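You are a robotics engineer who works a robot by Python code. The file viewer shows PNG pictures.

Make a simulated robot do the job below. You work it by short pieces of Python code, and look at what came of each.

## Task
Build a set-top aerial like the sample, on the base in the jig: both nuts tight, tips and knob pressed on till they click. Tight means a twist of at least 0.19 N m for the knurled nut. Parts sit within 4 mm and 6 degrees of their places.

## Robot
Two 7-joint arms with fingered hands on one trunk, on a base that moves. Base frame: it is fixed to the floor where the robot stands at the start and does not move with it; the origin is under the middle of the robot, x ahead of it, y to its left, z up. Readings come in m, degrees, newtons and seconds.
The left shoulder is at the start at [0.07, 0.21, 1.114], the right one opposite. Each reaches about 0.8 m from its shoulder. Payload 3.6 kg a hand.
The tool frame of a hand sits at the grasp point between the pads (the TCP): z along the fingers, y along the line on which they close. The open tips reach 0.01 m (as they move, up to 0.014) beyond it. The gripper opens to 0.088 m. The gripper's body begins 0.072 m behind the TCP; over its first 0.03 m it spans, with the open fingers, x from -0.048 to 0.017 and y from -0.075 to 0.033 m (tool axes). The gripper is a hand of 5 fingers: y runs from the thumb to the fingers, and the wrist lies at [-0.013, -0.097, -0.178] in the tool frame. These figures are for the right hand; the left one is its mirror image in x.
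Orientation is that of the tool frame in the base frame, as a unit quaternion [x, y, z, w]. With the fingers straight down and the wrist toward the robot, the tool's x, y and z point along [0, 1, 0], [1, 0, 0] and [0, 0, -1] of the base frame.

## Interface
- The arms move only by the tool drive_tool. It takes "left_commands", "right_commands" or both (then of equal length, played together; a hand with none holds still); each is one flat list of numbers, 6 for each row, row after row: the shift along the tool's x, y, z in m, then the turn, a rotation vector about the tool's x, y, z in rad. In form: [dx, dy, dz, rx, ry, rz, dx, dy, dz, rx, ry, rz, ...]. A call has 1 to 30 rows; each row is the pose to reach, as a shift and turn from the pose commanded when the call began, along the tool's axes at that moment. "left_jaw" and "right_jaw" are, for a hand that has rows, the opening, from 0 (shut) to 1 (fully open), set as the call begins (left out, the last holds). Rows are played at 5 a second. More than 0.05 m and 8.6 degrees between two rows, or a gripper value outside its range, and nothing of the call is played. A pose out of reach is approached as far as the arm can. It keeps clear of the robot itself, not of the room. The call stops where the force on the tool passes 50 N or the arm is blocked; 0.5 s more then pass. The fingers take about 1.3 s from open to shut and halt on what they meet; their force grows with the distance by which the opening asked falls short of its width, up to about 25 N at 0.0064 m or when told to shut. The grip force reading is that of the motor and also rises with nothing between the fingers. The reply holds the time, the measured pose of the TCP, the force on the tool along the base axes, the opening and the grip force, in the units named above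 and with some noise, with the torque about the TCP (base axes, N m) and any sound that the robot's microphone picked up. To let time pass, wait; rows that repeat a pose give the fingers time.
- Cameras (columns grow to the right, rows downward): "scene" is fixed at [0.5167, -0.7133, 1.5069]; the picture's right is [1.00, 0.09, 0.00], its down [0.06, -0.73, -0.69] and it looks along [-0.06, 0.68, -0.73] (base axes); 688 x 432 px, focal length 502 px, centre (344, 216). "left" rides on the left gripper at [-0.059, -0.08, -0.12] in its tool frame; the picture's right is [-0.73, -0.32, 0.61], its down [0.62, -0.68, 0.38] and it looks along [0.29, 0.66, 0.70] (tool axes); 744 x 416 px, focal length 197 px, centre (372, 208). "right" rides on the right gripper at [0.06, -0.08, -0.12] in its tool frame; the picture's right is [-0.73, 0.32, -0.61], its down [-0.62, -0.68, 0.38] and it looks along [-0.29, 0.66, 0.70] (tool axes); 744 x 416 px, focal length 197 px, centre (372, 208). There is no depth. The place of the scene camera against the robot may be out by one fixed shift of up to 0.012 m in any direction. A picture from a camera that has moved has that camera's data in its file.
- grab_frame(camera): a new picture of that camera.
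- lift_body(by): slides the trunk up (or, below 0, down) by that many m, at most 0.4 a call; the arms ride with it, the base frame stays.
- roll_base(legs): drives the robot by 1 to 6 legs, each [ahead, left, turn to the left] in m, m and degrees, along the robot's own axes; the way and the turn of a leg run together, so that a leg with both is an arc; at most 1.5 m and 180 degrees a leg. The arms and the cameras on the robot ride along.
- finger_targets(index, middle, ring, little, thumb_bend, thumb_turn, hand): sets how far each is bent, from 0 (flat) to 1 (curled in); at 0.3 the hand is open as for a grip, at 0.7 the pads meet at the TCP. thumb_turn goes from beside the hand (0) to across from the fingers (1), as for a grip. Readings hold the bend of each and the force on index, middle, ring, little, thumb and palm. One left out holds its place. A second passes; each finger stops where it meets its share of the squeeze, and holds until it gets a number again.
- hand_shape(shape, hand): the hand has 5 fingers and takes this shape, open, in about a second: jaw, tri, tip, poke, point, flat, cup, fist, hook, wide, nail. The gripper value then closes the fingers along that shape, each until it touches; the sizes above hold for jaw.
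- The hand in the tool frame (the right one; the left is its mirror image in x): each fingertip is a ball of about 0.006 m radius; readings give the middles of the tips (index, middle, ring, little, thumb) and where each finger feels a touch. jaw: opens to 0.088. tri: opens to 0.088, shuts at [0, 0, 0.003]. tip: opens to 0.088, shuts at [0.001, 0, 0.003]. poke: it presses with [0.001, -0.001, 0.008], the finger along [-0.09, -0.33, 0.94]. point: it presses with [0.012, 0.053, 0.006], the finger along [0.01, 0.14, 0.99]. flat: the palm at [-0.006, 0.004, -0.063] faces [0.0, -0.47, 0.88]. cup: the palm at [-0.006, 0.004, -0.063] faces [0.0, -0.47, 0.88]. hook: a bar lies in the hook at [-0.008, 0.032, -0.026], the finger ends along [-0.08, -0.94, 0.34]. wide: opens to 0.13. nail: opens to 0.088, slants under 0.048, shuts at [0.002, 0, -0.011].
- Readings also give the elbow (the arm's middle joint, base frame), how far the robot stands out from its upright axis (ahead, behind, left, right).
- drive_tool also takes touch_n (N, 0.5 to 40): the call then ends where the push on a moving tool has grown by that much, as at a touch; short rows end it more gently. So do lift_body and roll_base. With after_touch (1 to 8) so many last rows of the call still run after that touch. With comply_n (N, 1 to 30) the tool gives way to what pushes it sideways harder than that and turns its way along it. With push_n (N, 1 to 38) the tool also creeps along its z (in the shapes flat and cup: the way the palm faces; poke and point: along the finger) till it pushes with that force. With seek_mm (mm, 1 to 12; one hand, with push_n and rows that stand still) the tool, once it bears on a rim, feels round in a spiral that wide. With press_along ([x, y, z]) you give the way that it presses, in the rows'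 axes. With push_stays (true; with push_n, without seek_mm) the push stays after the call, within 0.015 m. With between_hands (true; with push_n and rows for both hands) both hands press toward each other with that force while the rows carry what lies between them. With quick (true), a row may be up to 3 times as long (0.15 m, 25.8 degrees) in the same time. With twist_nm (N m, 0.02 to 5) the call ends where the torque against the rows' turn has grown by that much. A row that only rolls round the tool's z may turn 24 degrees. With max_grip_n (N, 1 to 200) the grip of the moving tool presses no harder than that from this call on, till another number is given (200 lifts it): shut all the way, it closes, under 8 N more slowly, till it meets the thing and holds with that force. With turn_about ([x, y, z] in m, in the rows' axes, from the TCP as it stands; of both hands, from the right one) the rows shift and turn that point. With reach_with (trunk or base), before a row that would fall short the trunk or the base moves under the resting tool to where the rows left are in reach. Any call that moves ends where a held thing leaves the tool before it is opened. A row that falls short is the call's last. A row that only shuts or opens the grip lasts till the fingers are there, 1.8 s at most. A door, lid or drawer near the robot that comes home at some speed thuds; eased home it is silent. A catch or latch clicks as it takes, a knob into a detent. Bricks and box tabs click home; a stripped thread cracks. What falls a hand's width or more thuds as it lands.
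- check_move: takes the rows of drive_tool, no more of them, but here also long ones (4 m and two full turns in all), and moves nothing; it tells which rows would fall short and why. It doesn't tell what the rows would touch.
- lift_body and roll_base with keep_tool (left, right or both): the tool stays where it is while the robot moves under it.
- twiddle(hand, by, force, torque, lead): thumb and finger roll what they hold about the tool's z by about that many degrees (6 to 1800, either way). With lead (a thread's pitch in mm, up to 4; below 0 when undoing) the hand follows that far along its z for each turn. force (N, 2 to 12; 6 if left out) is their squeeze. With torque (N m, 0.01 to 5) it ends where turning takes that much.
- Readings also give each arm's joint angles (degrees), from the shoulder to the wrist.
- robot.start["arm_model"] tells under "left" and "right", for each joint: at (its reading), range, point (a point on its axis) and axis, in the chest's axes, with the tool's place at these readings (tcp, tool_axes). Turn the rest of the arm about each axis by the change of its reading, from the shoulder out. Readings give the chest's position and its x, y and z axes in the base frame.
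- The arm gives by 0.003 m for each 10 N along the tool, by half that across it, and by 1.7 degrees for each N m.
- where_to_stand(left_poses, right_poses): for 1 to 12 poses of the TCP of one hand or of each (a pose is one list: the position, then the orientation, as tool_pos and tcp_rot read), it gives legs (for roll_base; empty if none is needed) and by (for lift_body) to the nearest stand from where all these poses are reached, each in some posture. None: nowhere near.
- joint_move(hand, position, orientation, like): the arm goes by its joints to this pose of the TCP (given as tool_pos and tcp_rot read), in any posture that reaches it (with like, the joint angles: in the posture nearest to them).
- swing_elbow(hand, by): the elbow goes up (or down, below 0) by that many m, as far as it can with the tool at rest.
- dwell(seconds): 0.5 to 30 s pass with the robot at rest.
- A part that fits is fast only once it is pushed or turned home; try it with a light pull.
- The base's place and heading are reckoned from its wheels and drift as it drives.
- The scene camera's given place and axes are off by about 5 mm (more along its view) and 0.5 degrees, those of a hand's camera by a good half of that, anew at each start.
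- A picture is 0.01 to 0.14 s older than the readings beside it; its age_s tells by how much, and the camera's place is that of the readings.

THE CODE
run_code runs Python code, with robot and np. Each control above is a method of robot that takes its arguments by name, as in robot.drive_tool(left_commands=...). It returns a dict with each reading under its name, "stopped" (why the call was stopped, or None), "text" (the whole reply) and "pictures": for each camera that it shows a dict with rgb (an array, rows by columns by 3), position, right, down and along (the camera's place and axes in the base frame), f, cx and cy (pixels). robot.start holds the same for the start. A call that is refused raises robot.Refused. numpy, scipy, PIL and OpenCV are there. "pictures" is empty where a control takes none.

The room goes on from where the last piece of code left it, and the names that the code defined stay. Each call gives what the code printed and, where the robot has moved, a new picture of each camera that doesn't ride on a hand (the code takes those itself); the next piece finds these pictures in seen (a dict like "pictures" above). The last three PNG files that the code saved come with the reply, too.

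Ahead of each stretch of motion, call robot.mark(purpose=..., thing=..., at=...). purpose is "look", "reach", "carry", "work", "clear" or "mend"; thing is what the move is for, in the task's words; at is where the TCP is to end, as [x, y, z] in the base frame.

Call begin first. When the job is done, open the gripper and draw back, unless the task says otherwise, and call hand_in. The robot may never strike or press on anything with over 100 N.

Request:
begin()

```text
The code runs in /workdir/runs/start0.
time_s: 0.0
left_tool_pos: [0.5575, -0.0459, 1.048]
left_tcp_rot: [0.707, 0.708, 0.0, -0.002]
left_wrist_force: [-0.8, -0.8, -0.9]
left_wrist_torque: [0.01, 0.01, -0.04]
left_opening: 0.0876
left_finger_force: 0.1
left_shape: jaw
left_bend: [0.3, 0.3, 0.3, 0.3, 0.3, 0.97]
left_finger forces: [0.1, 0.0, 0.1, 0.0, 0.0, 0.0]
left_fingertips: [[-0.0046, 0.049, 0.0018], [0.0087, 0.0501, 0.0033], [0.0228, 0.0499, 0.0], [0.0357, 0.048, -0.0167], [-0.0004, -0.0494, 0.0012]]
left_joint angles: [110.7, 11.7, -95.5, 88.0, 74.1, -80.9, 78.4]
left_elbow: [0.3573, 0.2479, 1.2208]
right_tool_pos: [0.3625, -0.3714, 1.0334]
right_tcp_rot: [0.708, 0.706, -0.001, -0.001]
right_wrist_force: [0.6, -0.2, -0.3]
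right_wrist_torque: [0.02, -0.02, -0.04]
right_opening: 0.0875
right_finger_force: 0.1
right_shape: jaw
right_bend: [0.3, 0.3, 0.3, 0.3, 0.3, 0.97]
right_finger forces: [0.0, 0.0, 0.1, 0.0, 0.0, 0.1]
right_fingertips: [[0.0048, 0.0495, 0.0017], [-0.0088, 0.0494, 0.0033], [-0.0229, 0.0497, 0.0003], [-0.0357, 0.0481, -0.0155], [0.0004, -0.0505, 0.0016]]
right_joint angles: [30.7, 133.5, -30.5, 136.1, 104.1, -35.6, 28.8]
right_elbow: [-0.0108, -0.442, 1.3028]
trunk travel left (down, up): [-0.65, 0.29]
robot x, y, heading: [-0.0023, -0.0, 0.1]
stands out: [0.621, 0.267, 0.303, 0.519]
chest position: [0.0025, -0.0011, 1.1147]
chest axes: [[1.0, 0.0, -0.0021], [0.0, 1.0, 0.0013], [0.0021, -0.0013, 1.0]]
at 0 s; pictures: scene
```

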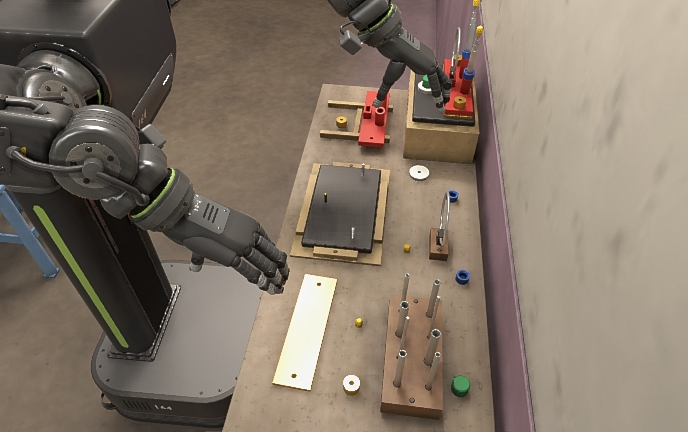

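```python
from PIL import Image
import numpy as np, cv2
print(robot.start.keys())
print(robot.start['arm_model'])
def save(p,name,scale=1,box=None):
    im=Image.fromarray(p['rgb'])
    if box: im=im.crop(box)
    if scale!=1: im=im.resize((int(im.width*scale),int(im.height*scale)),Image.LANCZOS)
    im.save(name)
S0=robot.grab_frame(camera='scene'); 
print(S0.keys())
L0=robot.grab_frame(camera='left')['pictures']['left']; R0=robot.grab_frame(camera='right')['pictures']['right']
S0=S0['pictures']['scene']
print({k:v for k,v in S0.items() if k!='rgb'})
save(S0,'s.png',3,(250,0,530,432)); save(L0,'l.png',2); save(R0,'r.png',2)
```

```text
dict_keys(['stopped', 'text', 'time_s', 'left_tool_pos', 'left_tcp_rot', 'left_wrist_force', 'left_wrist_torque', 'left_opening', 'left_finger_force', 'left_shape', 'left_bend', 'left_finger forces', 'left_fingertips', 'left_joint angles', 'left_elbow', 'right_tool_pos', 'right_tcp_rot', 'right_wrist_force', 'right_wrist_torque', 'right_opening', 'right_finger_force', 'right_shape', 'right_bend', 'right_finger forces', 'right_fingertips', 'right_joint angles', 'right_elbow', 'trunk travel left (down, up)', 'robot x, y, heading', 'stands out', 'chest position', 'chest axes', 'pictures', 'arm_model'])
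{'left': {'at': [110.69, 11.68, -95.54, 87.99, 74.1, -80.87, 78.43], 'range': [[-66.0, 170.0], [-23.0, 147.0], [-147.0, 147.0], [2.0, 144.0], [-164.0, 164.0], [-81.0, 81.0], [-172.0, 172.0]], 'point': [[0.0677, 0.1438, 0.0001], [0.0677, 0.2118, 0.0], [0.152, 0.2305, 0.032], [0.355, 0.2456, 0.1061], [0.4051, 0.1624, 0.1158], [0.4556, -0.0291, 0.1147], [0.4888, -0.0291, 0.0709]], 'axis': [[0.0, -1.0, 0.0013], [-0.3552, 0.0012, 0.9348], [-0.9154, -0.2029, -0.3476], [0.3353, 0.0933, -0.9375], [-0.2546, 0.967, 0.0052], [-0.7805, -0.2023, -0.5915], [-0.6041, 0.0007, 0.7969]], 'slides': [False, False, False, False, False, False, False], 'tcp': [0.553, -0.0419, -0.0628], 'tool_axes': [[-0.001, 1.0, -0.0016], [1.0, 0.001, 0.0029], [0.0029, -0.0016, -1.0]]}, 'right': {'at': [30.75, 133.51, -30.54, 136.14, 104.09, -35.64, 28.79], 'range': [[-66.0, 170.0], [-23.0, 147.0], [-147.0, 147.0], [2.0, 144.0], [-164.0, 164.0], [-81.0, 81.0], [-172.0, 172.0]], 'point': [[0.0677, -0.1409, 0.0005], [0.0677, -0.2088, 0.0006], [0.0352, -0.2755, 0.055], [-0.0136, -0.4412, 0.1858], [0.0824, -0.4371, 0.1688], [0.2602, -0.3816, 0.1016], [0.2935, -0.3817, 0.0577]], 'axis': [[0.0, -1.0, 0.0013], [-0.8584, -0.0007, -0.513], [-0.3532, -0.7244, 0.592], [0.1157, 0.5941, 0.796], [0.898, 0.28, -0.3395], [0.3837, -0.876, 0.2922], [0.6042, -0.0012, -0.7968]], 'slides': [False, False, False, False, False, False, False], 'tcp': [0.3577, -0.3693, -0.076], 'tool_axes': [[0.0001, 1.0, -0.0014], [1.0, -0.0001, 0.003], [0.003, -0.0014, -1.0]]}}
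dict_keys(['stopped', 'text', 'taken', 'pictures'])
{'position': array([ 0.5167, -0.7133,  1.5069]), 'right': array([0.9962, 0.0865, 0.    ]), 'down': array([ 0.063 , -0.7253, -0.6855]), 'along': array([-0.0593,  0.6829, -0.7281]), 'f': 501.9, 'cx': 344.0, 'cy': 216.0, 'age_s': 0.099}
at 0 s; pictures: s.png, l.png, r.png
```

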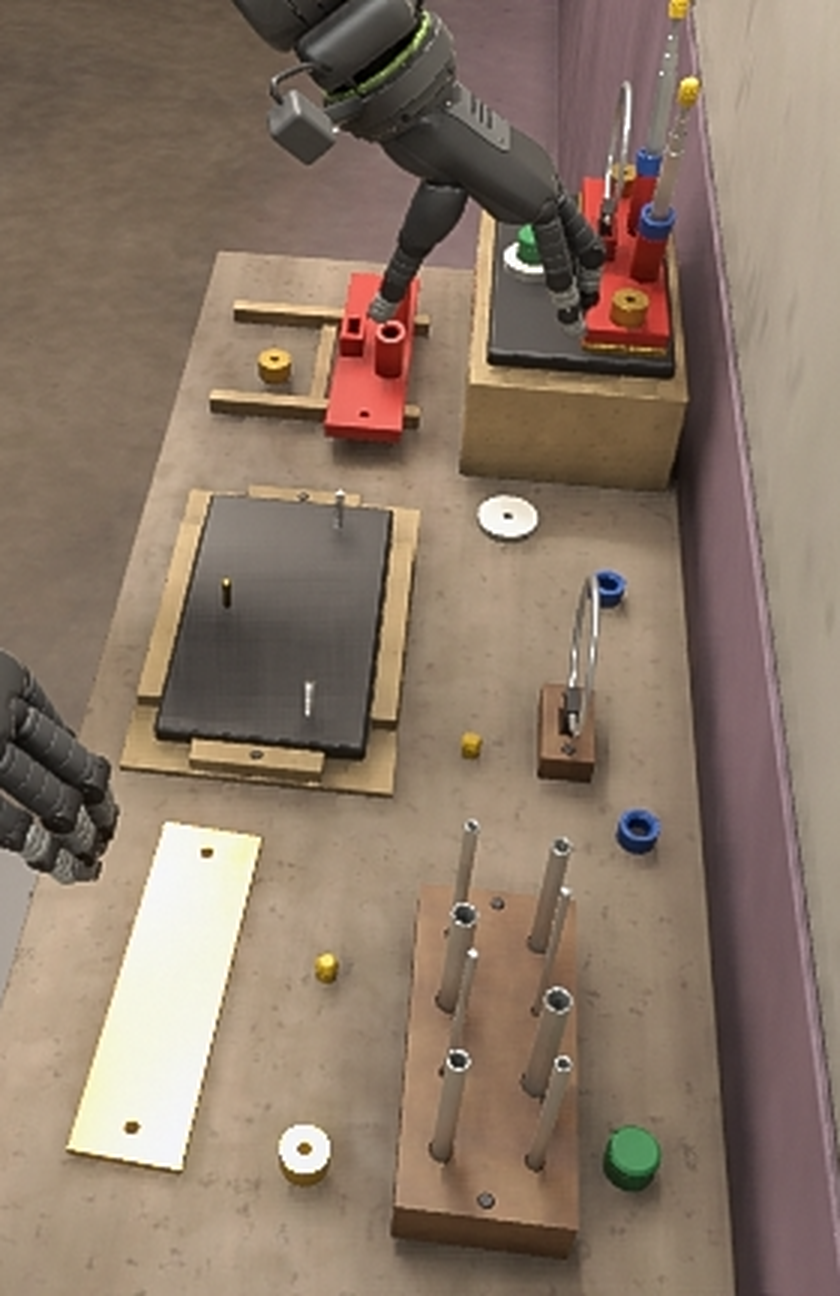

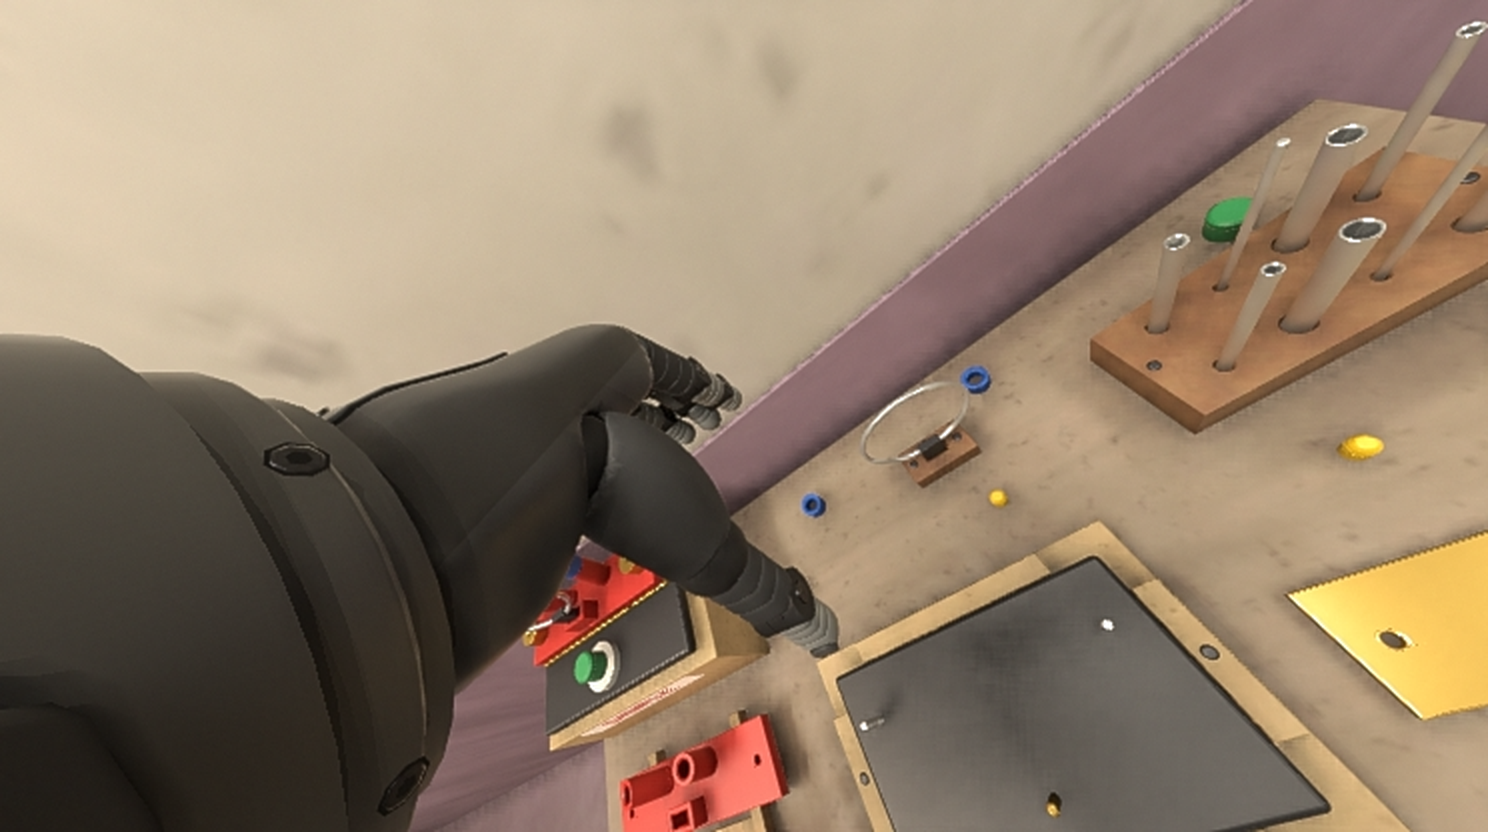

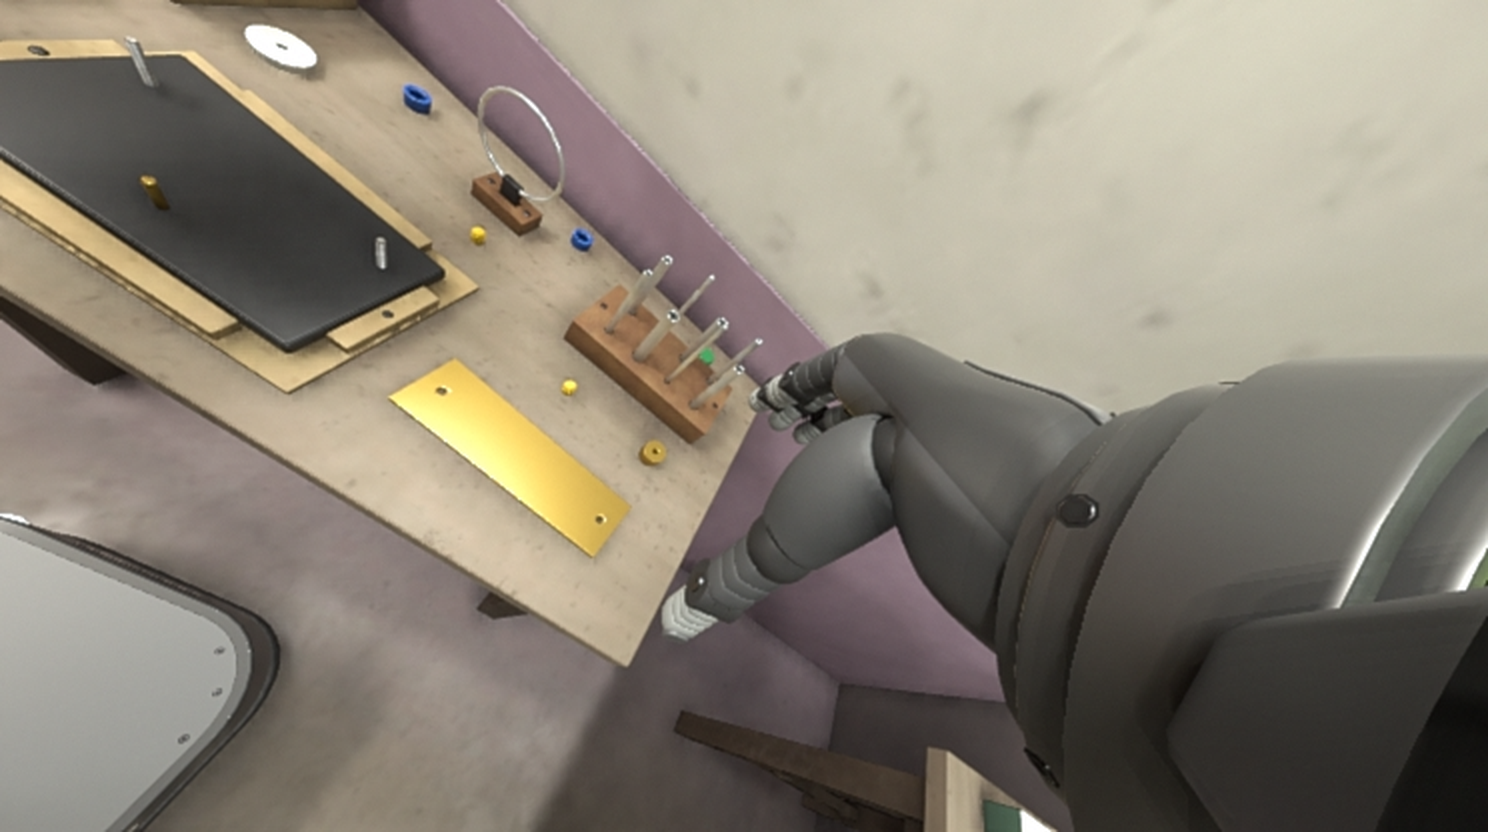

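```python
def avg(cam,n=8):
    ps=[robot.grab_frame(camera=cam)['pictures'][cam] for _ in range(n)]
    p=dict(ps[-1]); p['rgb']=np.clip(np.mean([q['rgb'].astype(float) for q in ps],0)+.5,0,255).astype(np.uint8); return p
S0=avg('scene');L0=avg('left');R0=avg('right')
def zoom(p,name,box,scale,grid=10):
    from PIL import ImageDraw
    im=Image.fromarray(p['rgb']).crop(box); im=im.resize((im.width*scale,im.height*scale),Image.BICUBIC)
    d=ImageDraw.Draw(im)
    if grid:
        for x in range((box[0]//grid+1)*grid,box[2],grid):
            X=(x-box[0]+.5)*scale; d.line([(X,0),(X,6)],fill=(255,255,0)); d.text((X+2,6),str(x),fill=(0,255,255))
        for y in range((box[1]//grid+1)*grid,box[3],grid):
            Y=(y-box[1]+.5)*scale; d.line([(0,Y),(6,Y)],fill=(255,255,0)); d.text((8,Y-5),str(y),fill=(0,255,255))
    im.save(name)
zoom(S0,'a.png',(390,0,510,170),8)
zoom(S0,'b.png',(370,255,490,425),8)
zoom(L0,'c.png',(250,255,420,416),7)
print({k:v for k,v in L0.items() if k!='rgb'});print({k:v for k,v in R0.items() if k!='rgb'})
```

```text
{'position': array([ 0.4784, -0.1043,  1.1695]), 'right': array([-0.3231, -0.7251, -0.6083]), 'down': array([-0.682 ,  0.6239, -0.3816]), 'along': array([ 0.6562,  0.2915, -0.696 ]), 'f': 196.7, 'cx': 372.0, 'cy': 208.0, 'age_s': 0.106}
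{'position': array([ 0.2823, -0.3131,  1.154 ]), 'right': array([ 0.3234, -0.7267,  0.606 ]), 'down': array([-0.6827, -0.6227, -0.3824]), 'along': array([ 0.6553, -0.2901, -0.6974]), 'f': 196.7, 'cx': 372.0, 'cy': 208.0, 'age_s': 0.135}
at 0 s; pictures: a.png, b.png, c.png
```

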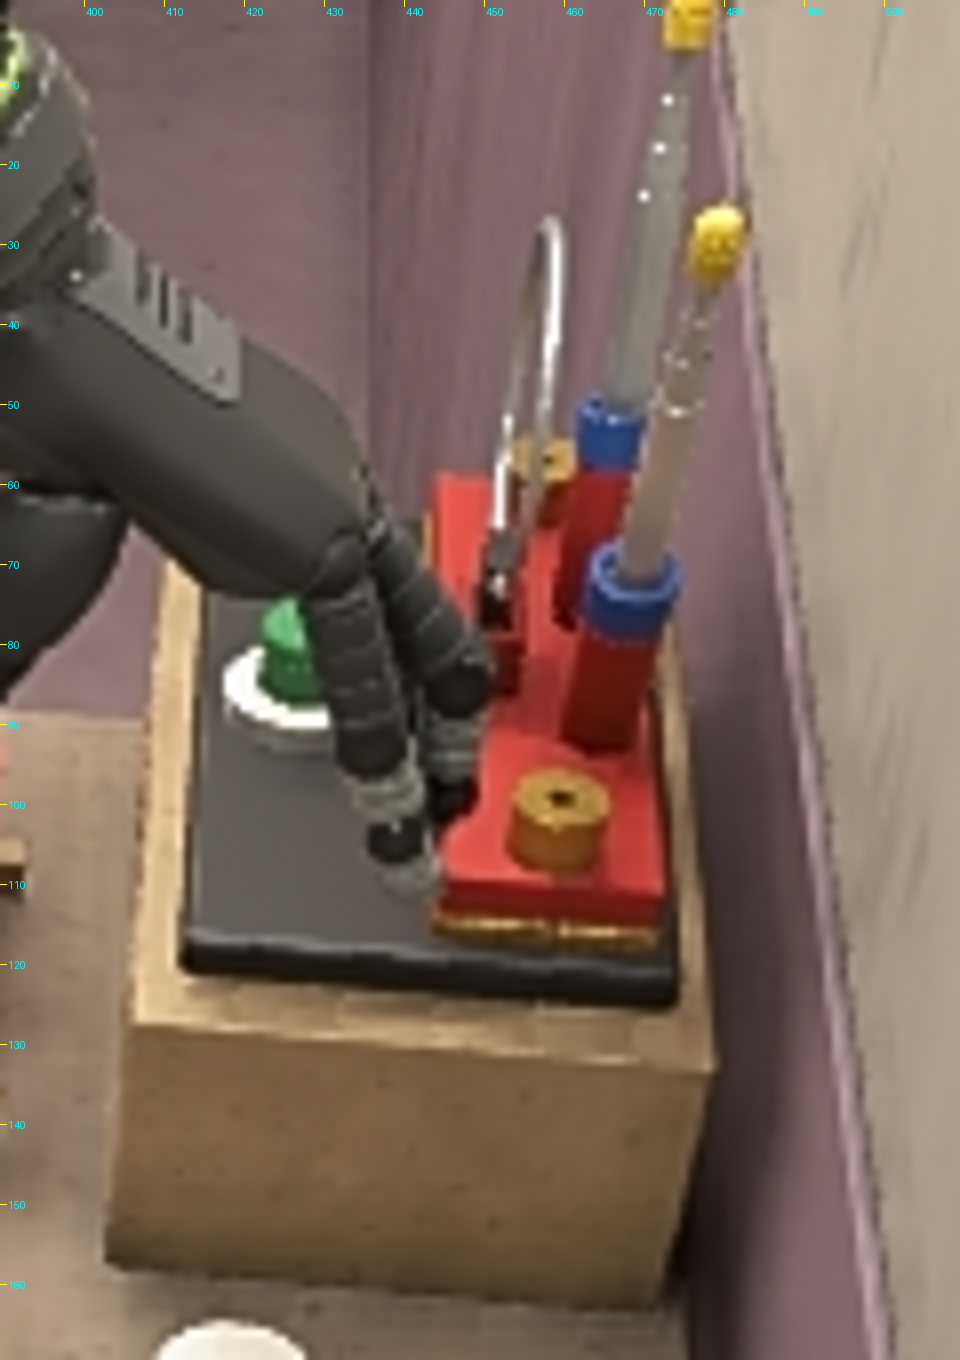

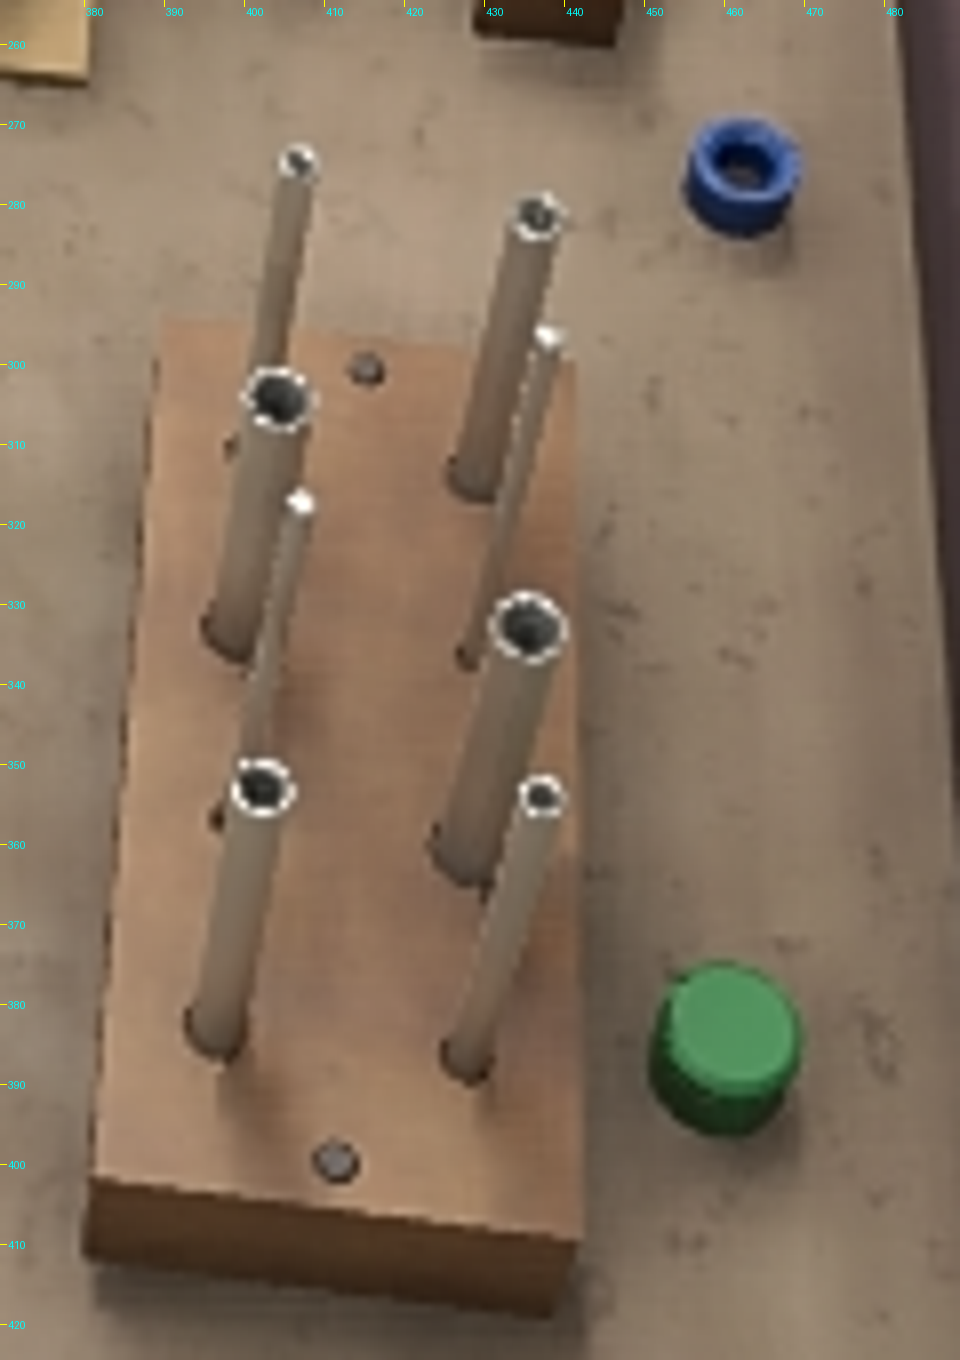

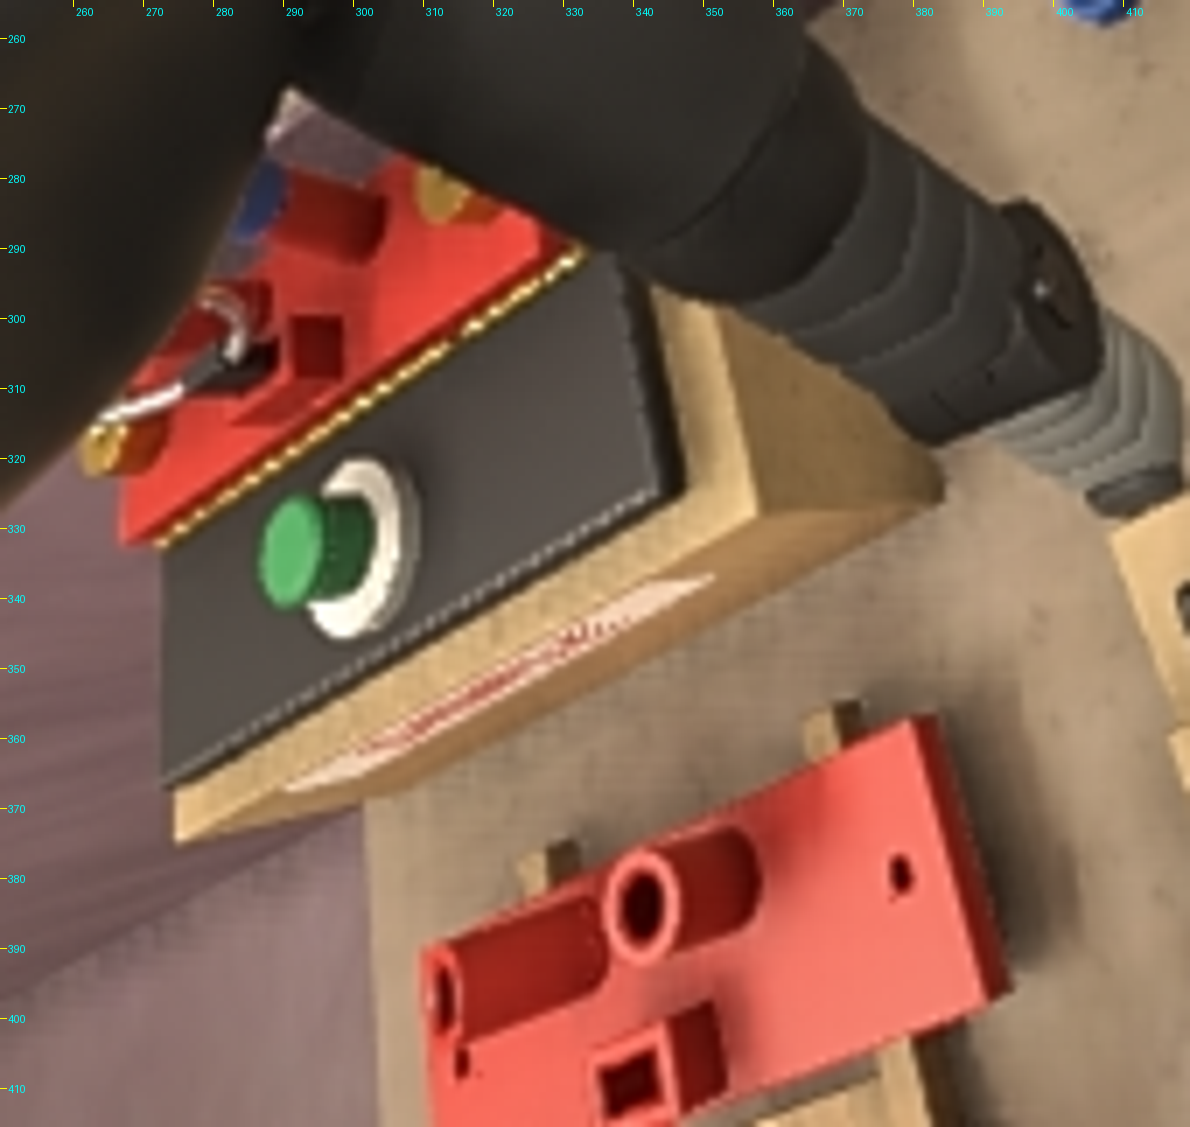

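```python
zoom(S0,'a.png',(280,150,470,275),7)
zoom(L0,'b.png',(390,240,744,416),4)
zoom(R0,'c.png',(0,0,330,210),4)
```

```text
at 0 s; pictures: a.png, b.png, c.png
```

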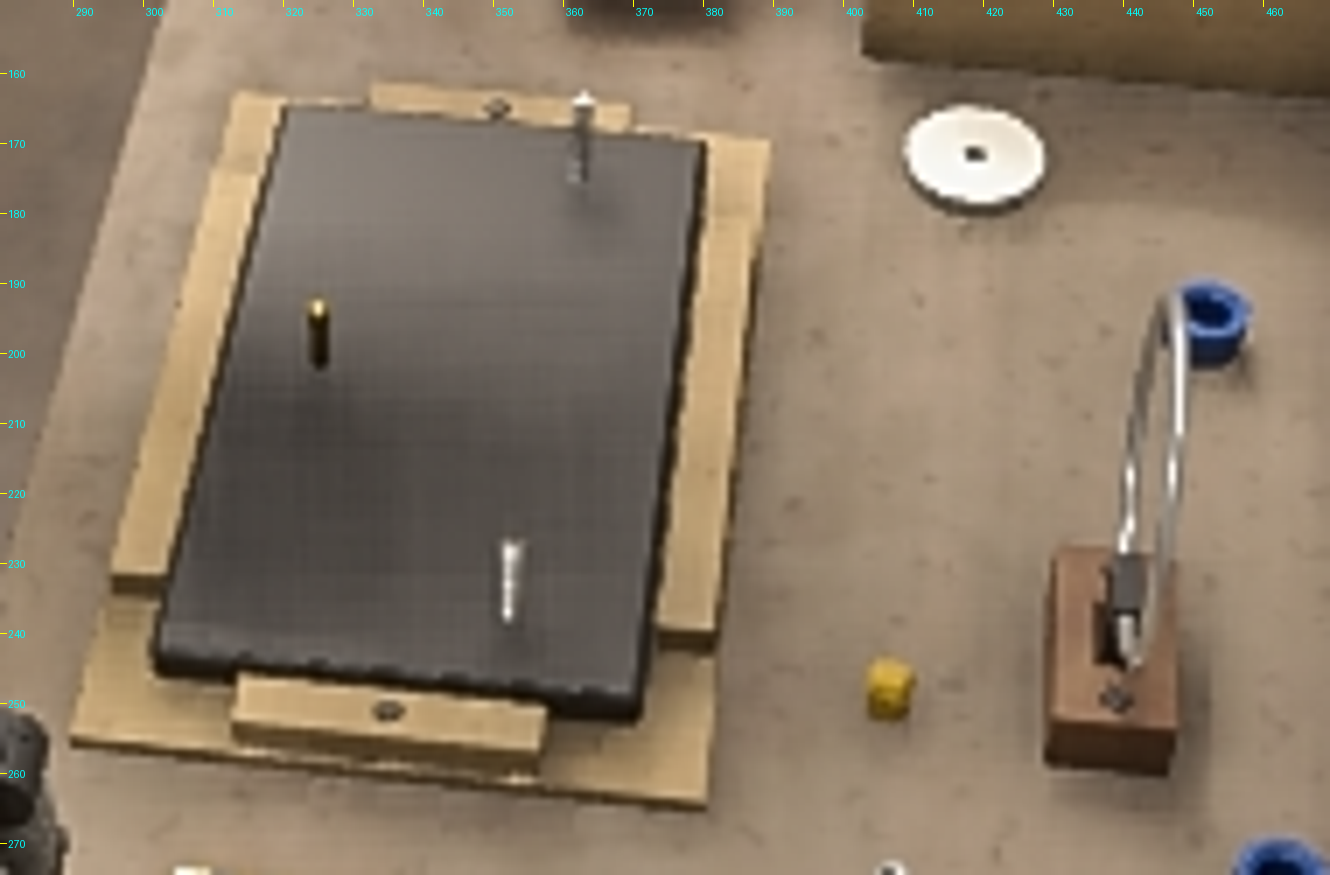

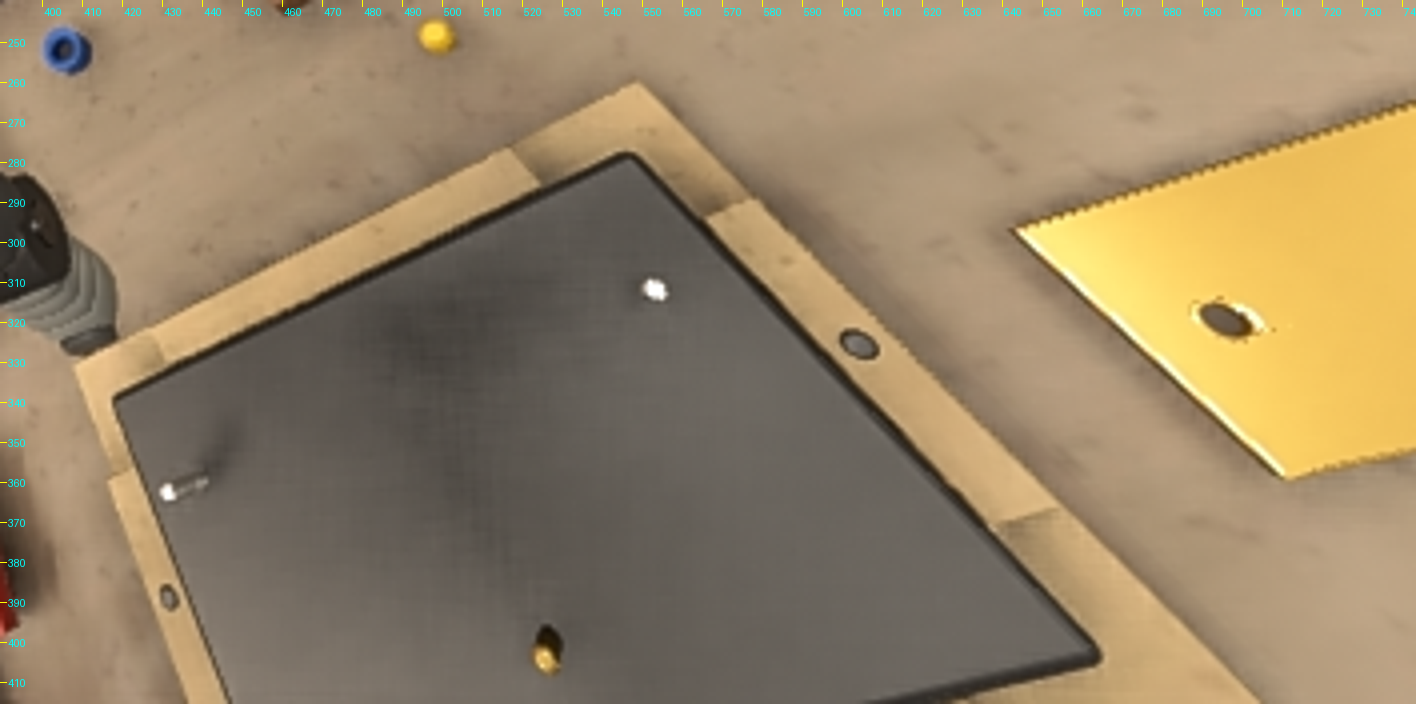

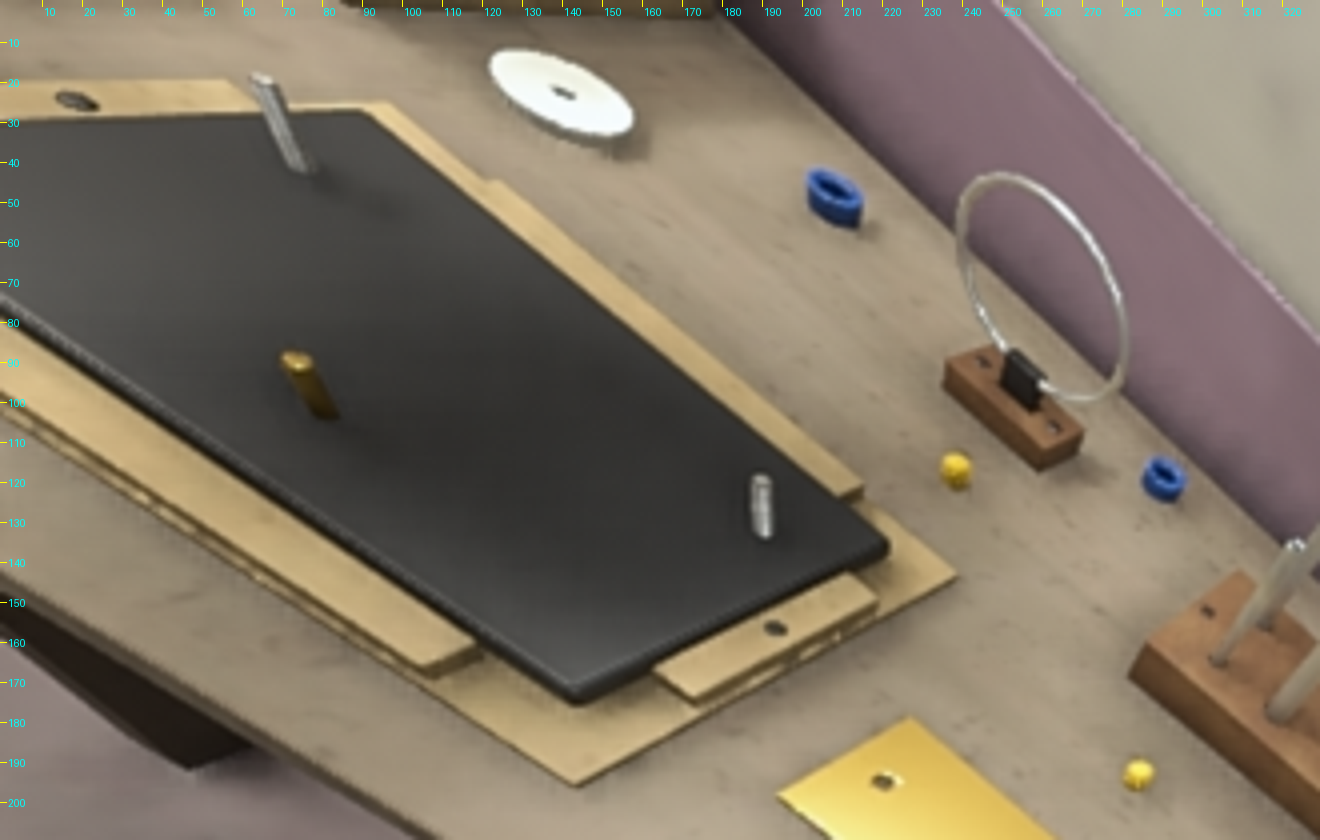

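```python
zoom(S0,'a.png',(310,80,440,185),9)
zoom(L0,'b.png',(530,0,744,240),5)
zoom(R0,'c.png',(180,110,400,290),6)
```

```text
at 0 s; pictures: a.png, b.png, c.png
```

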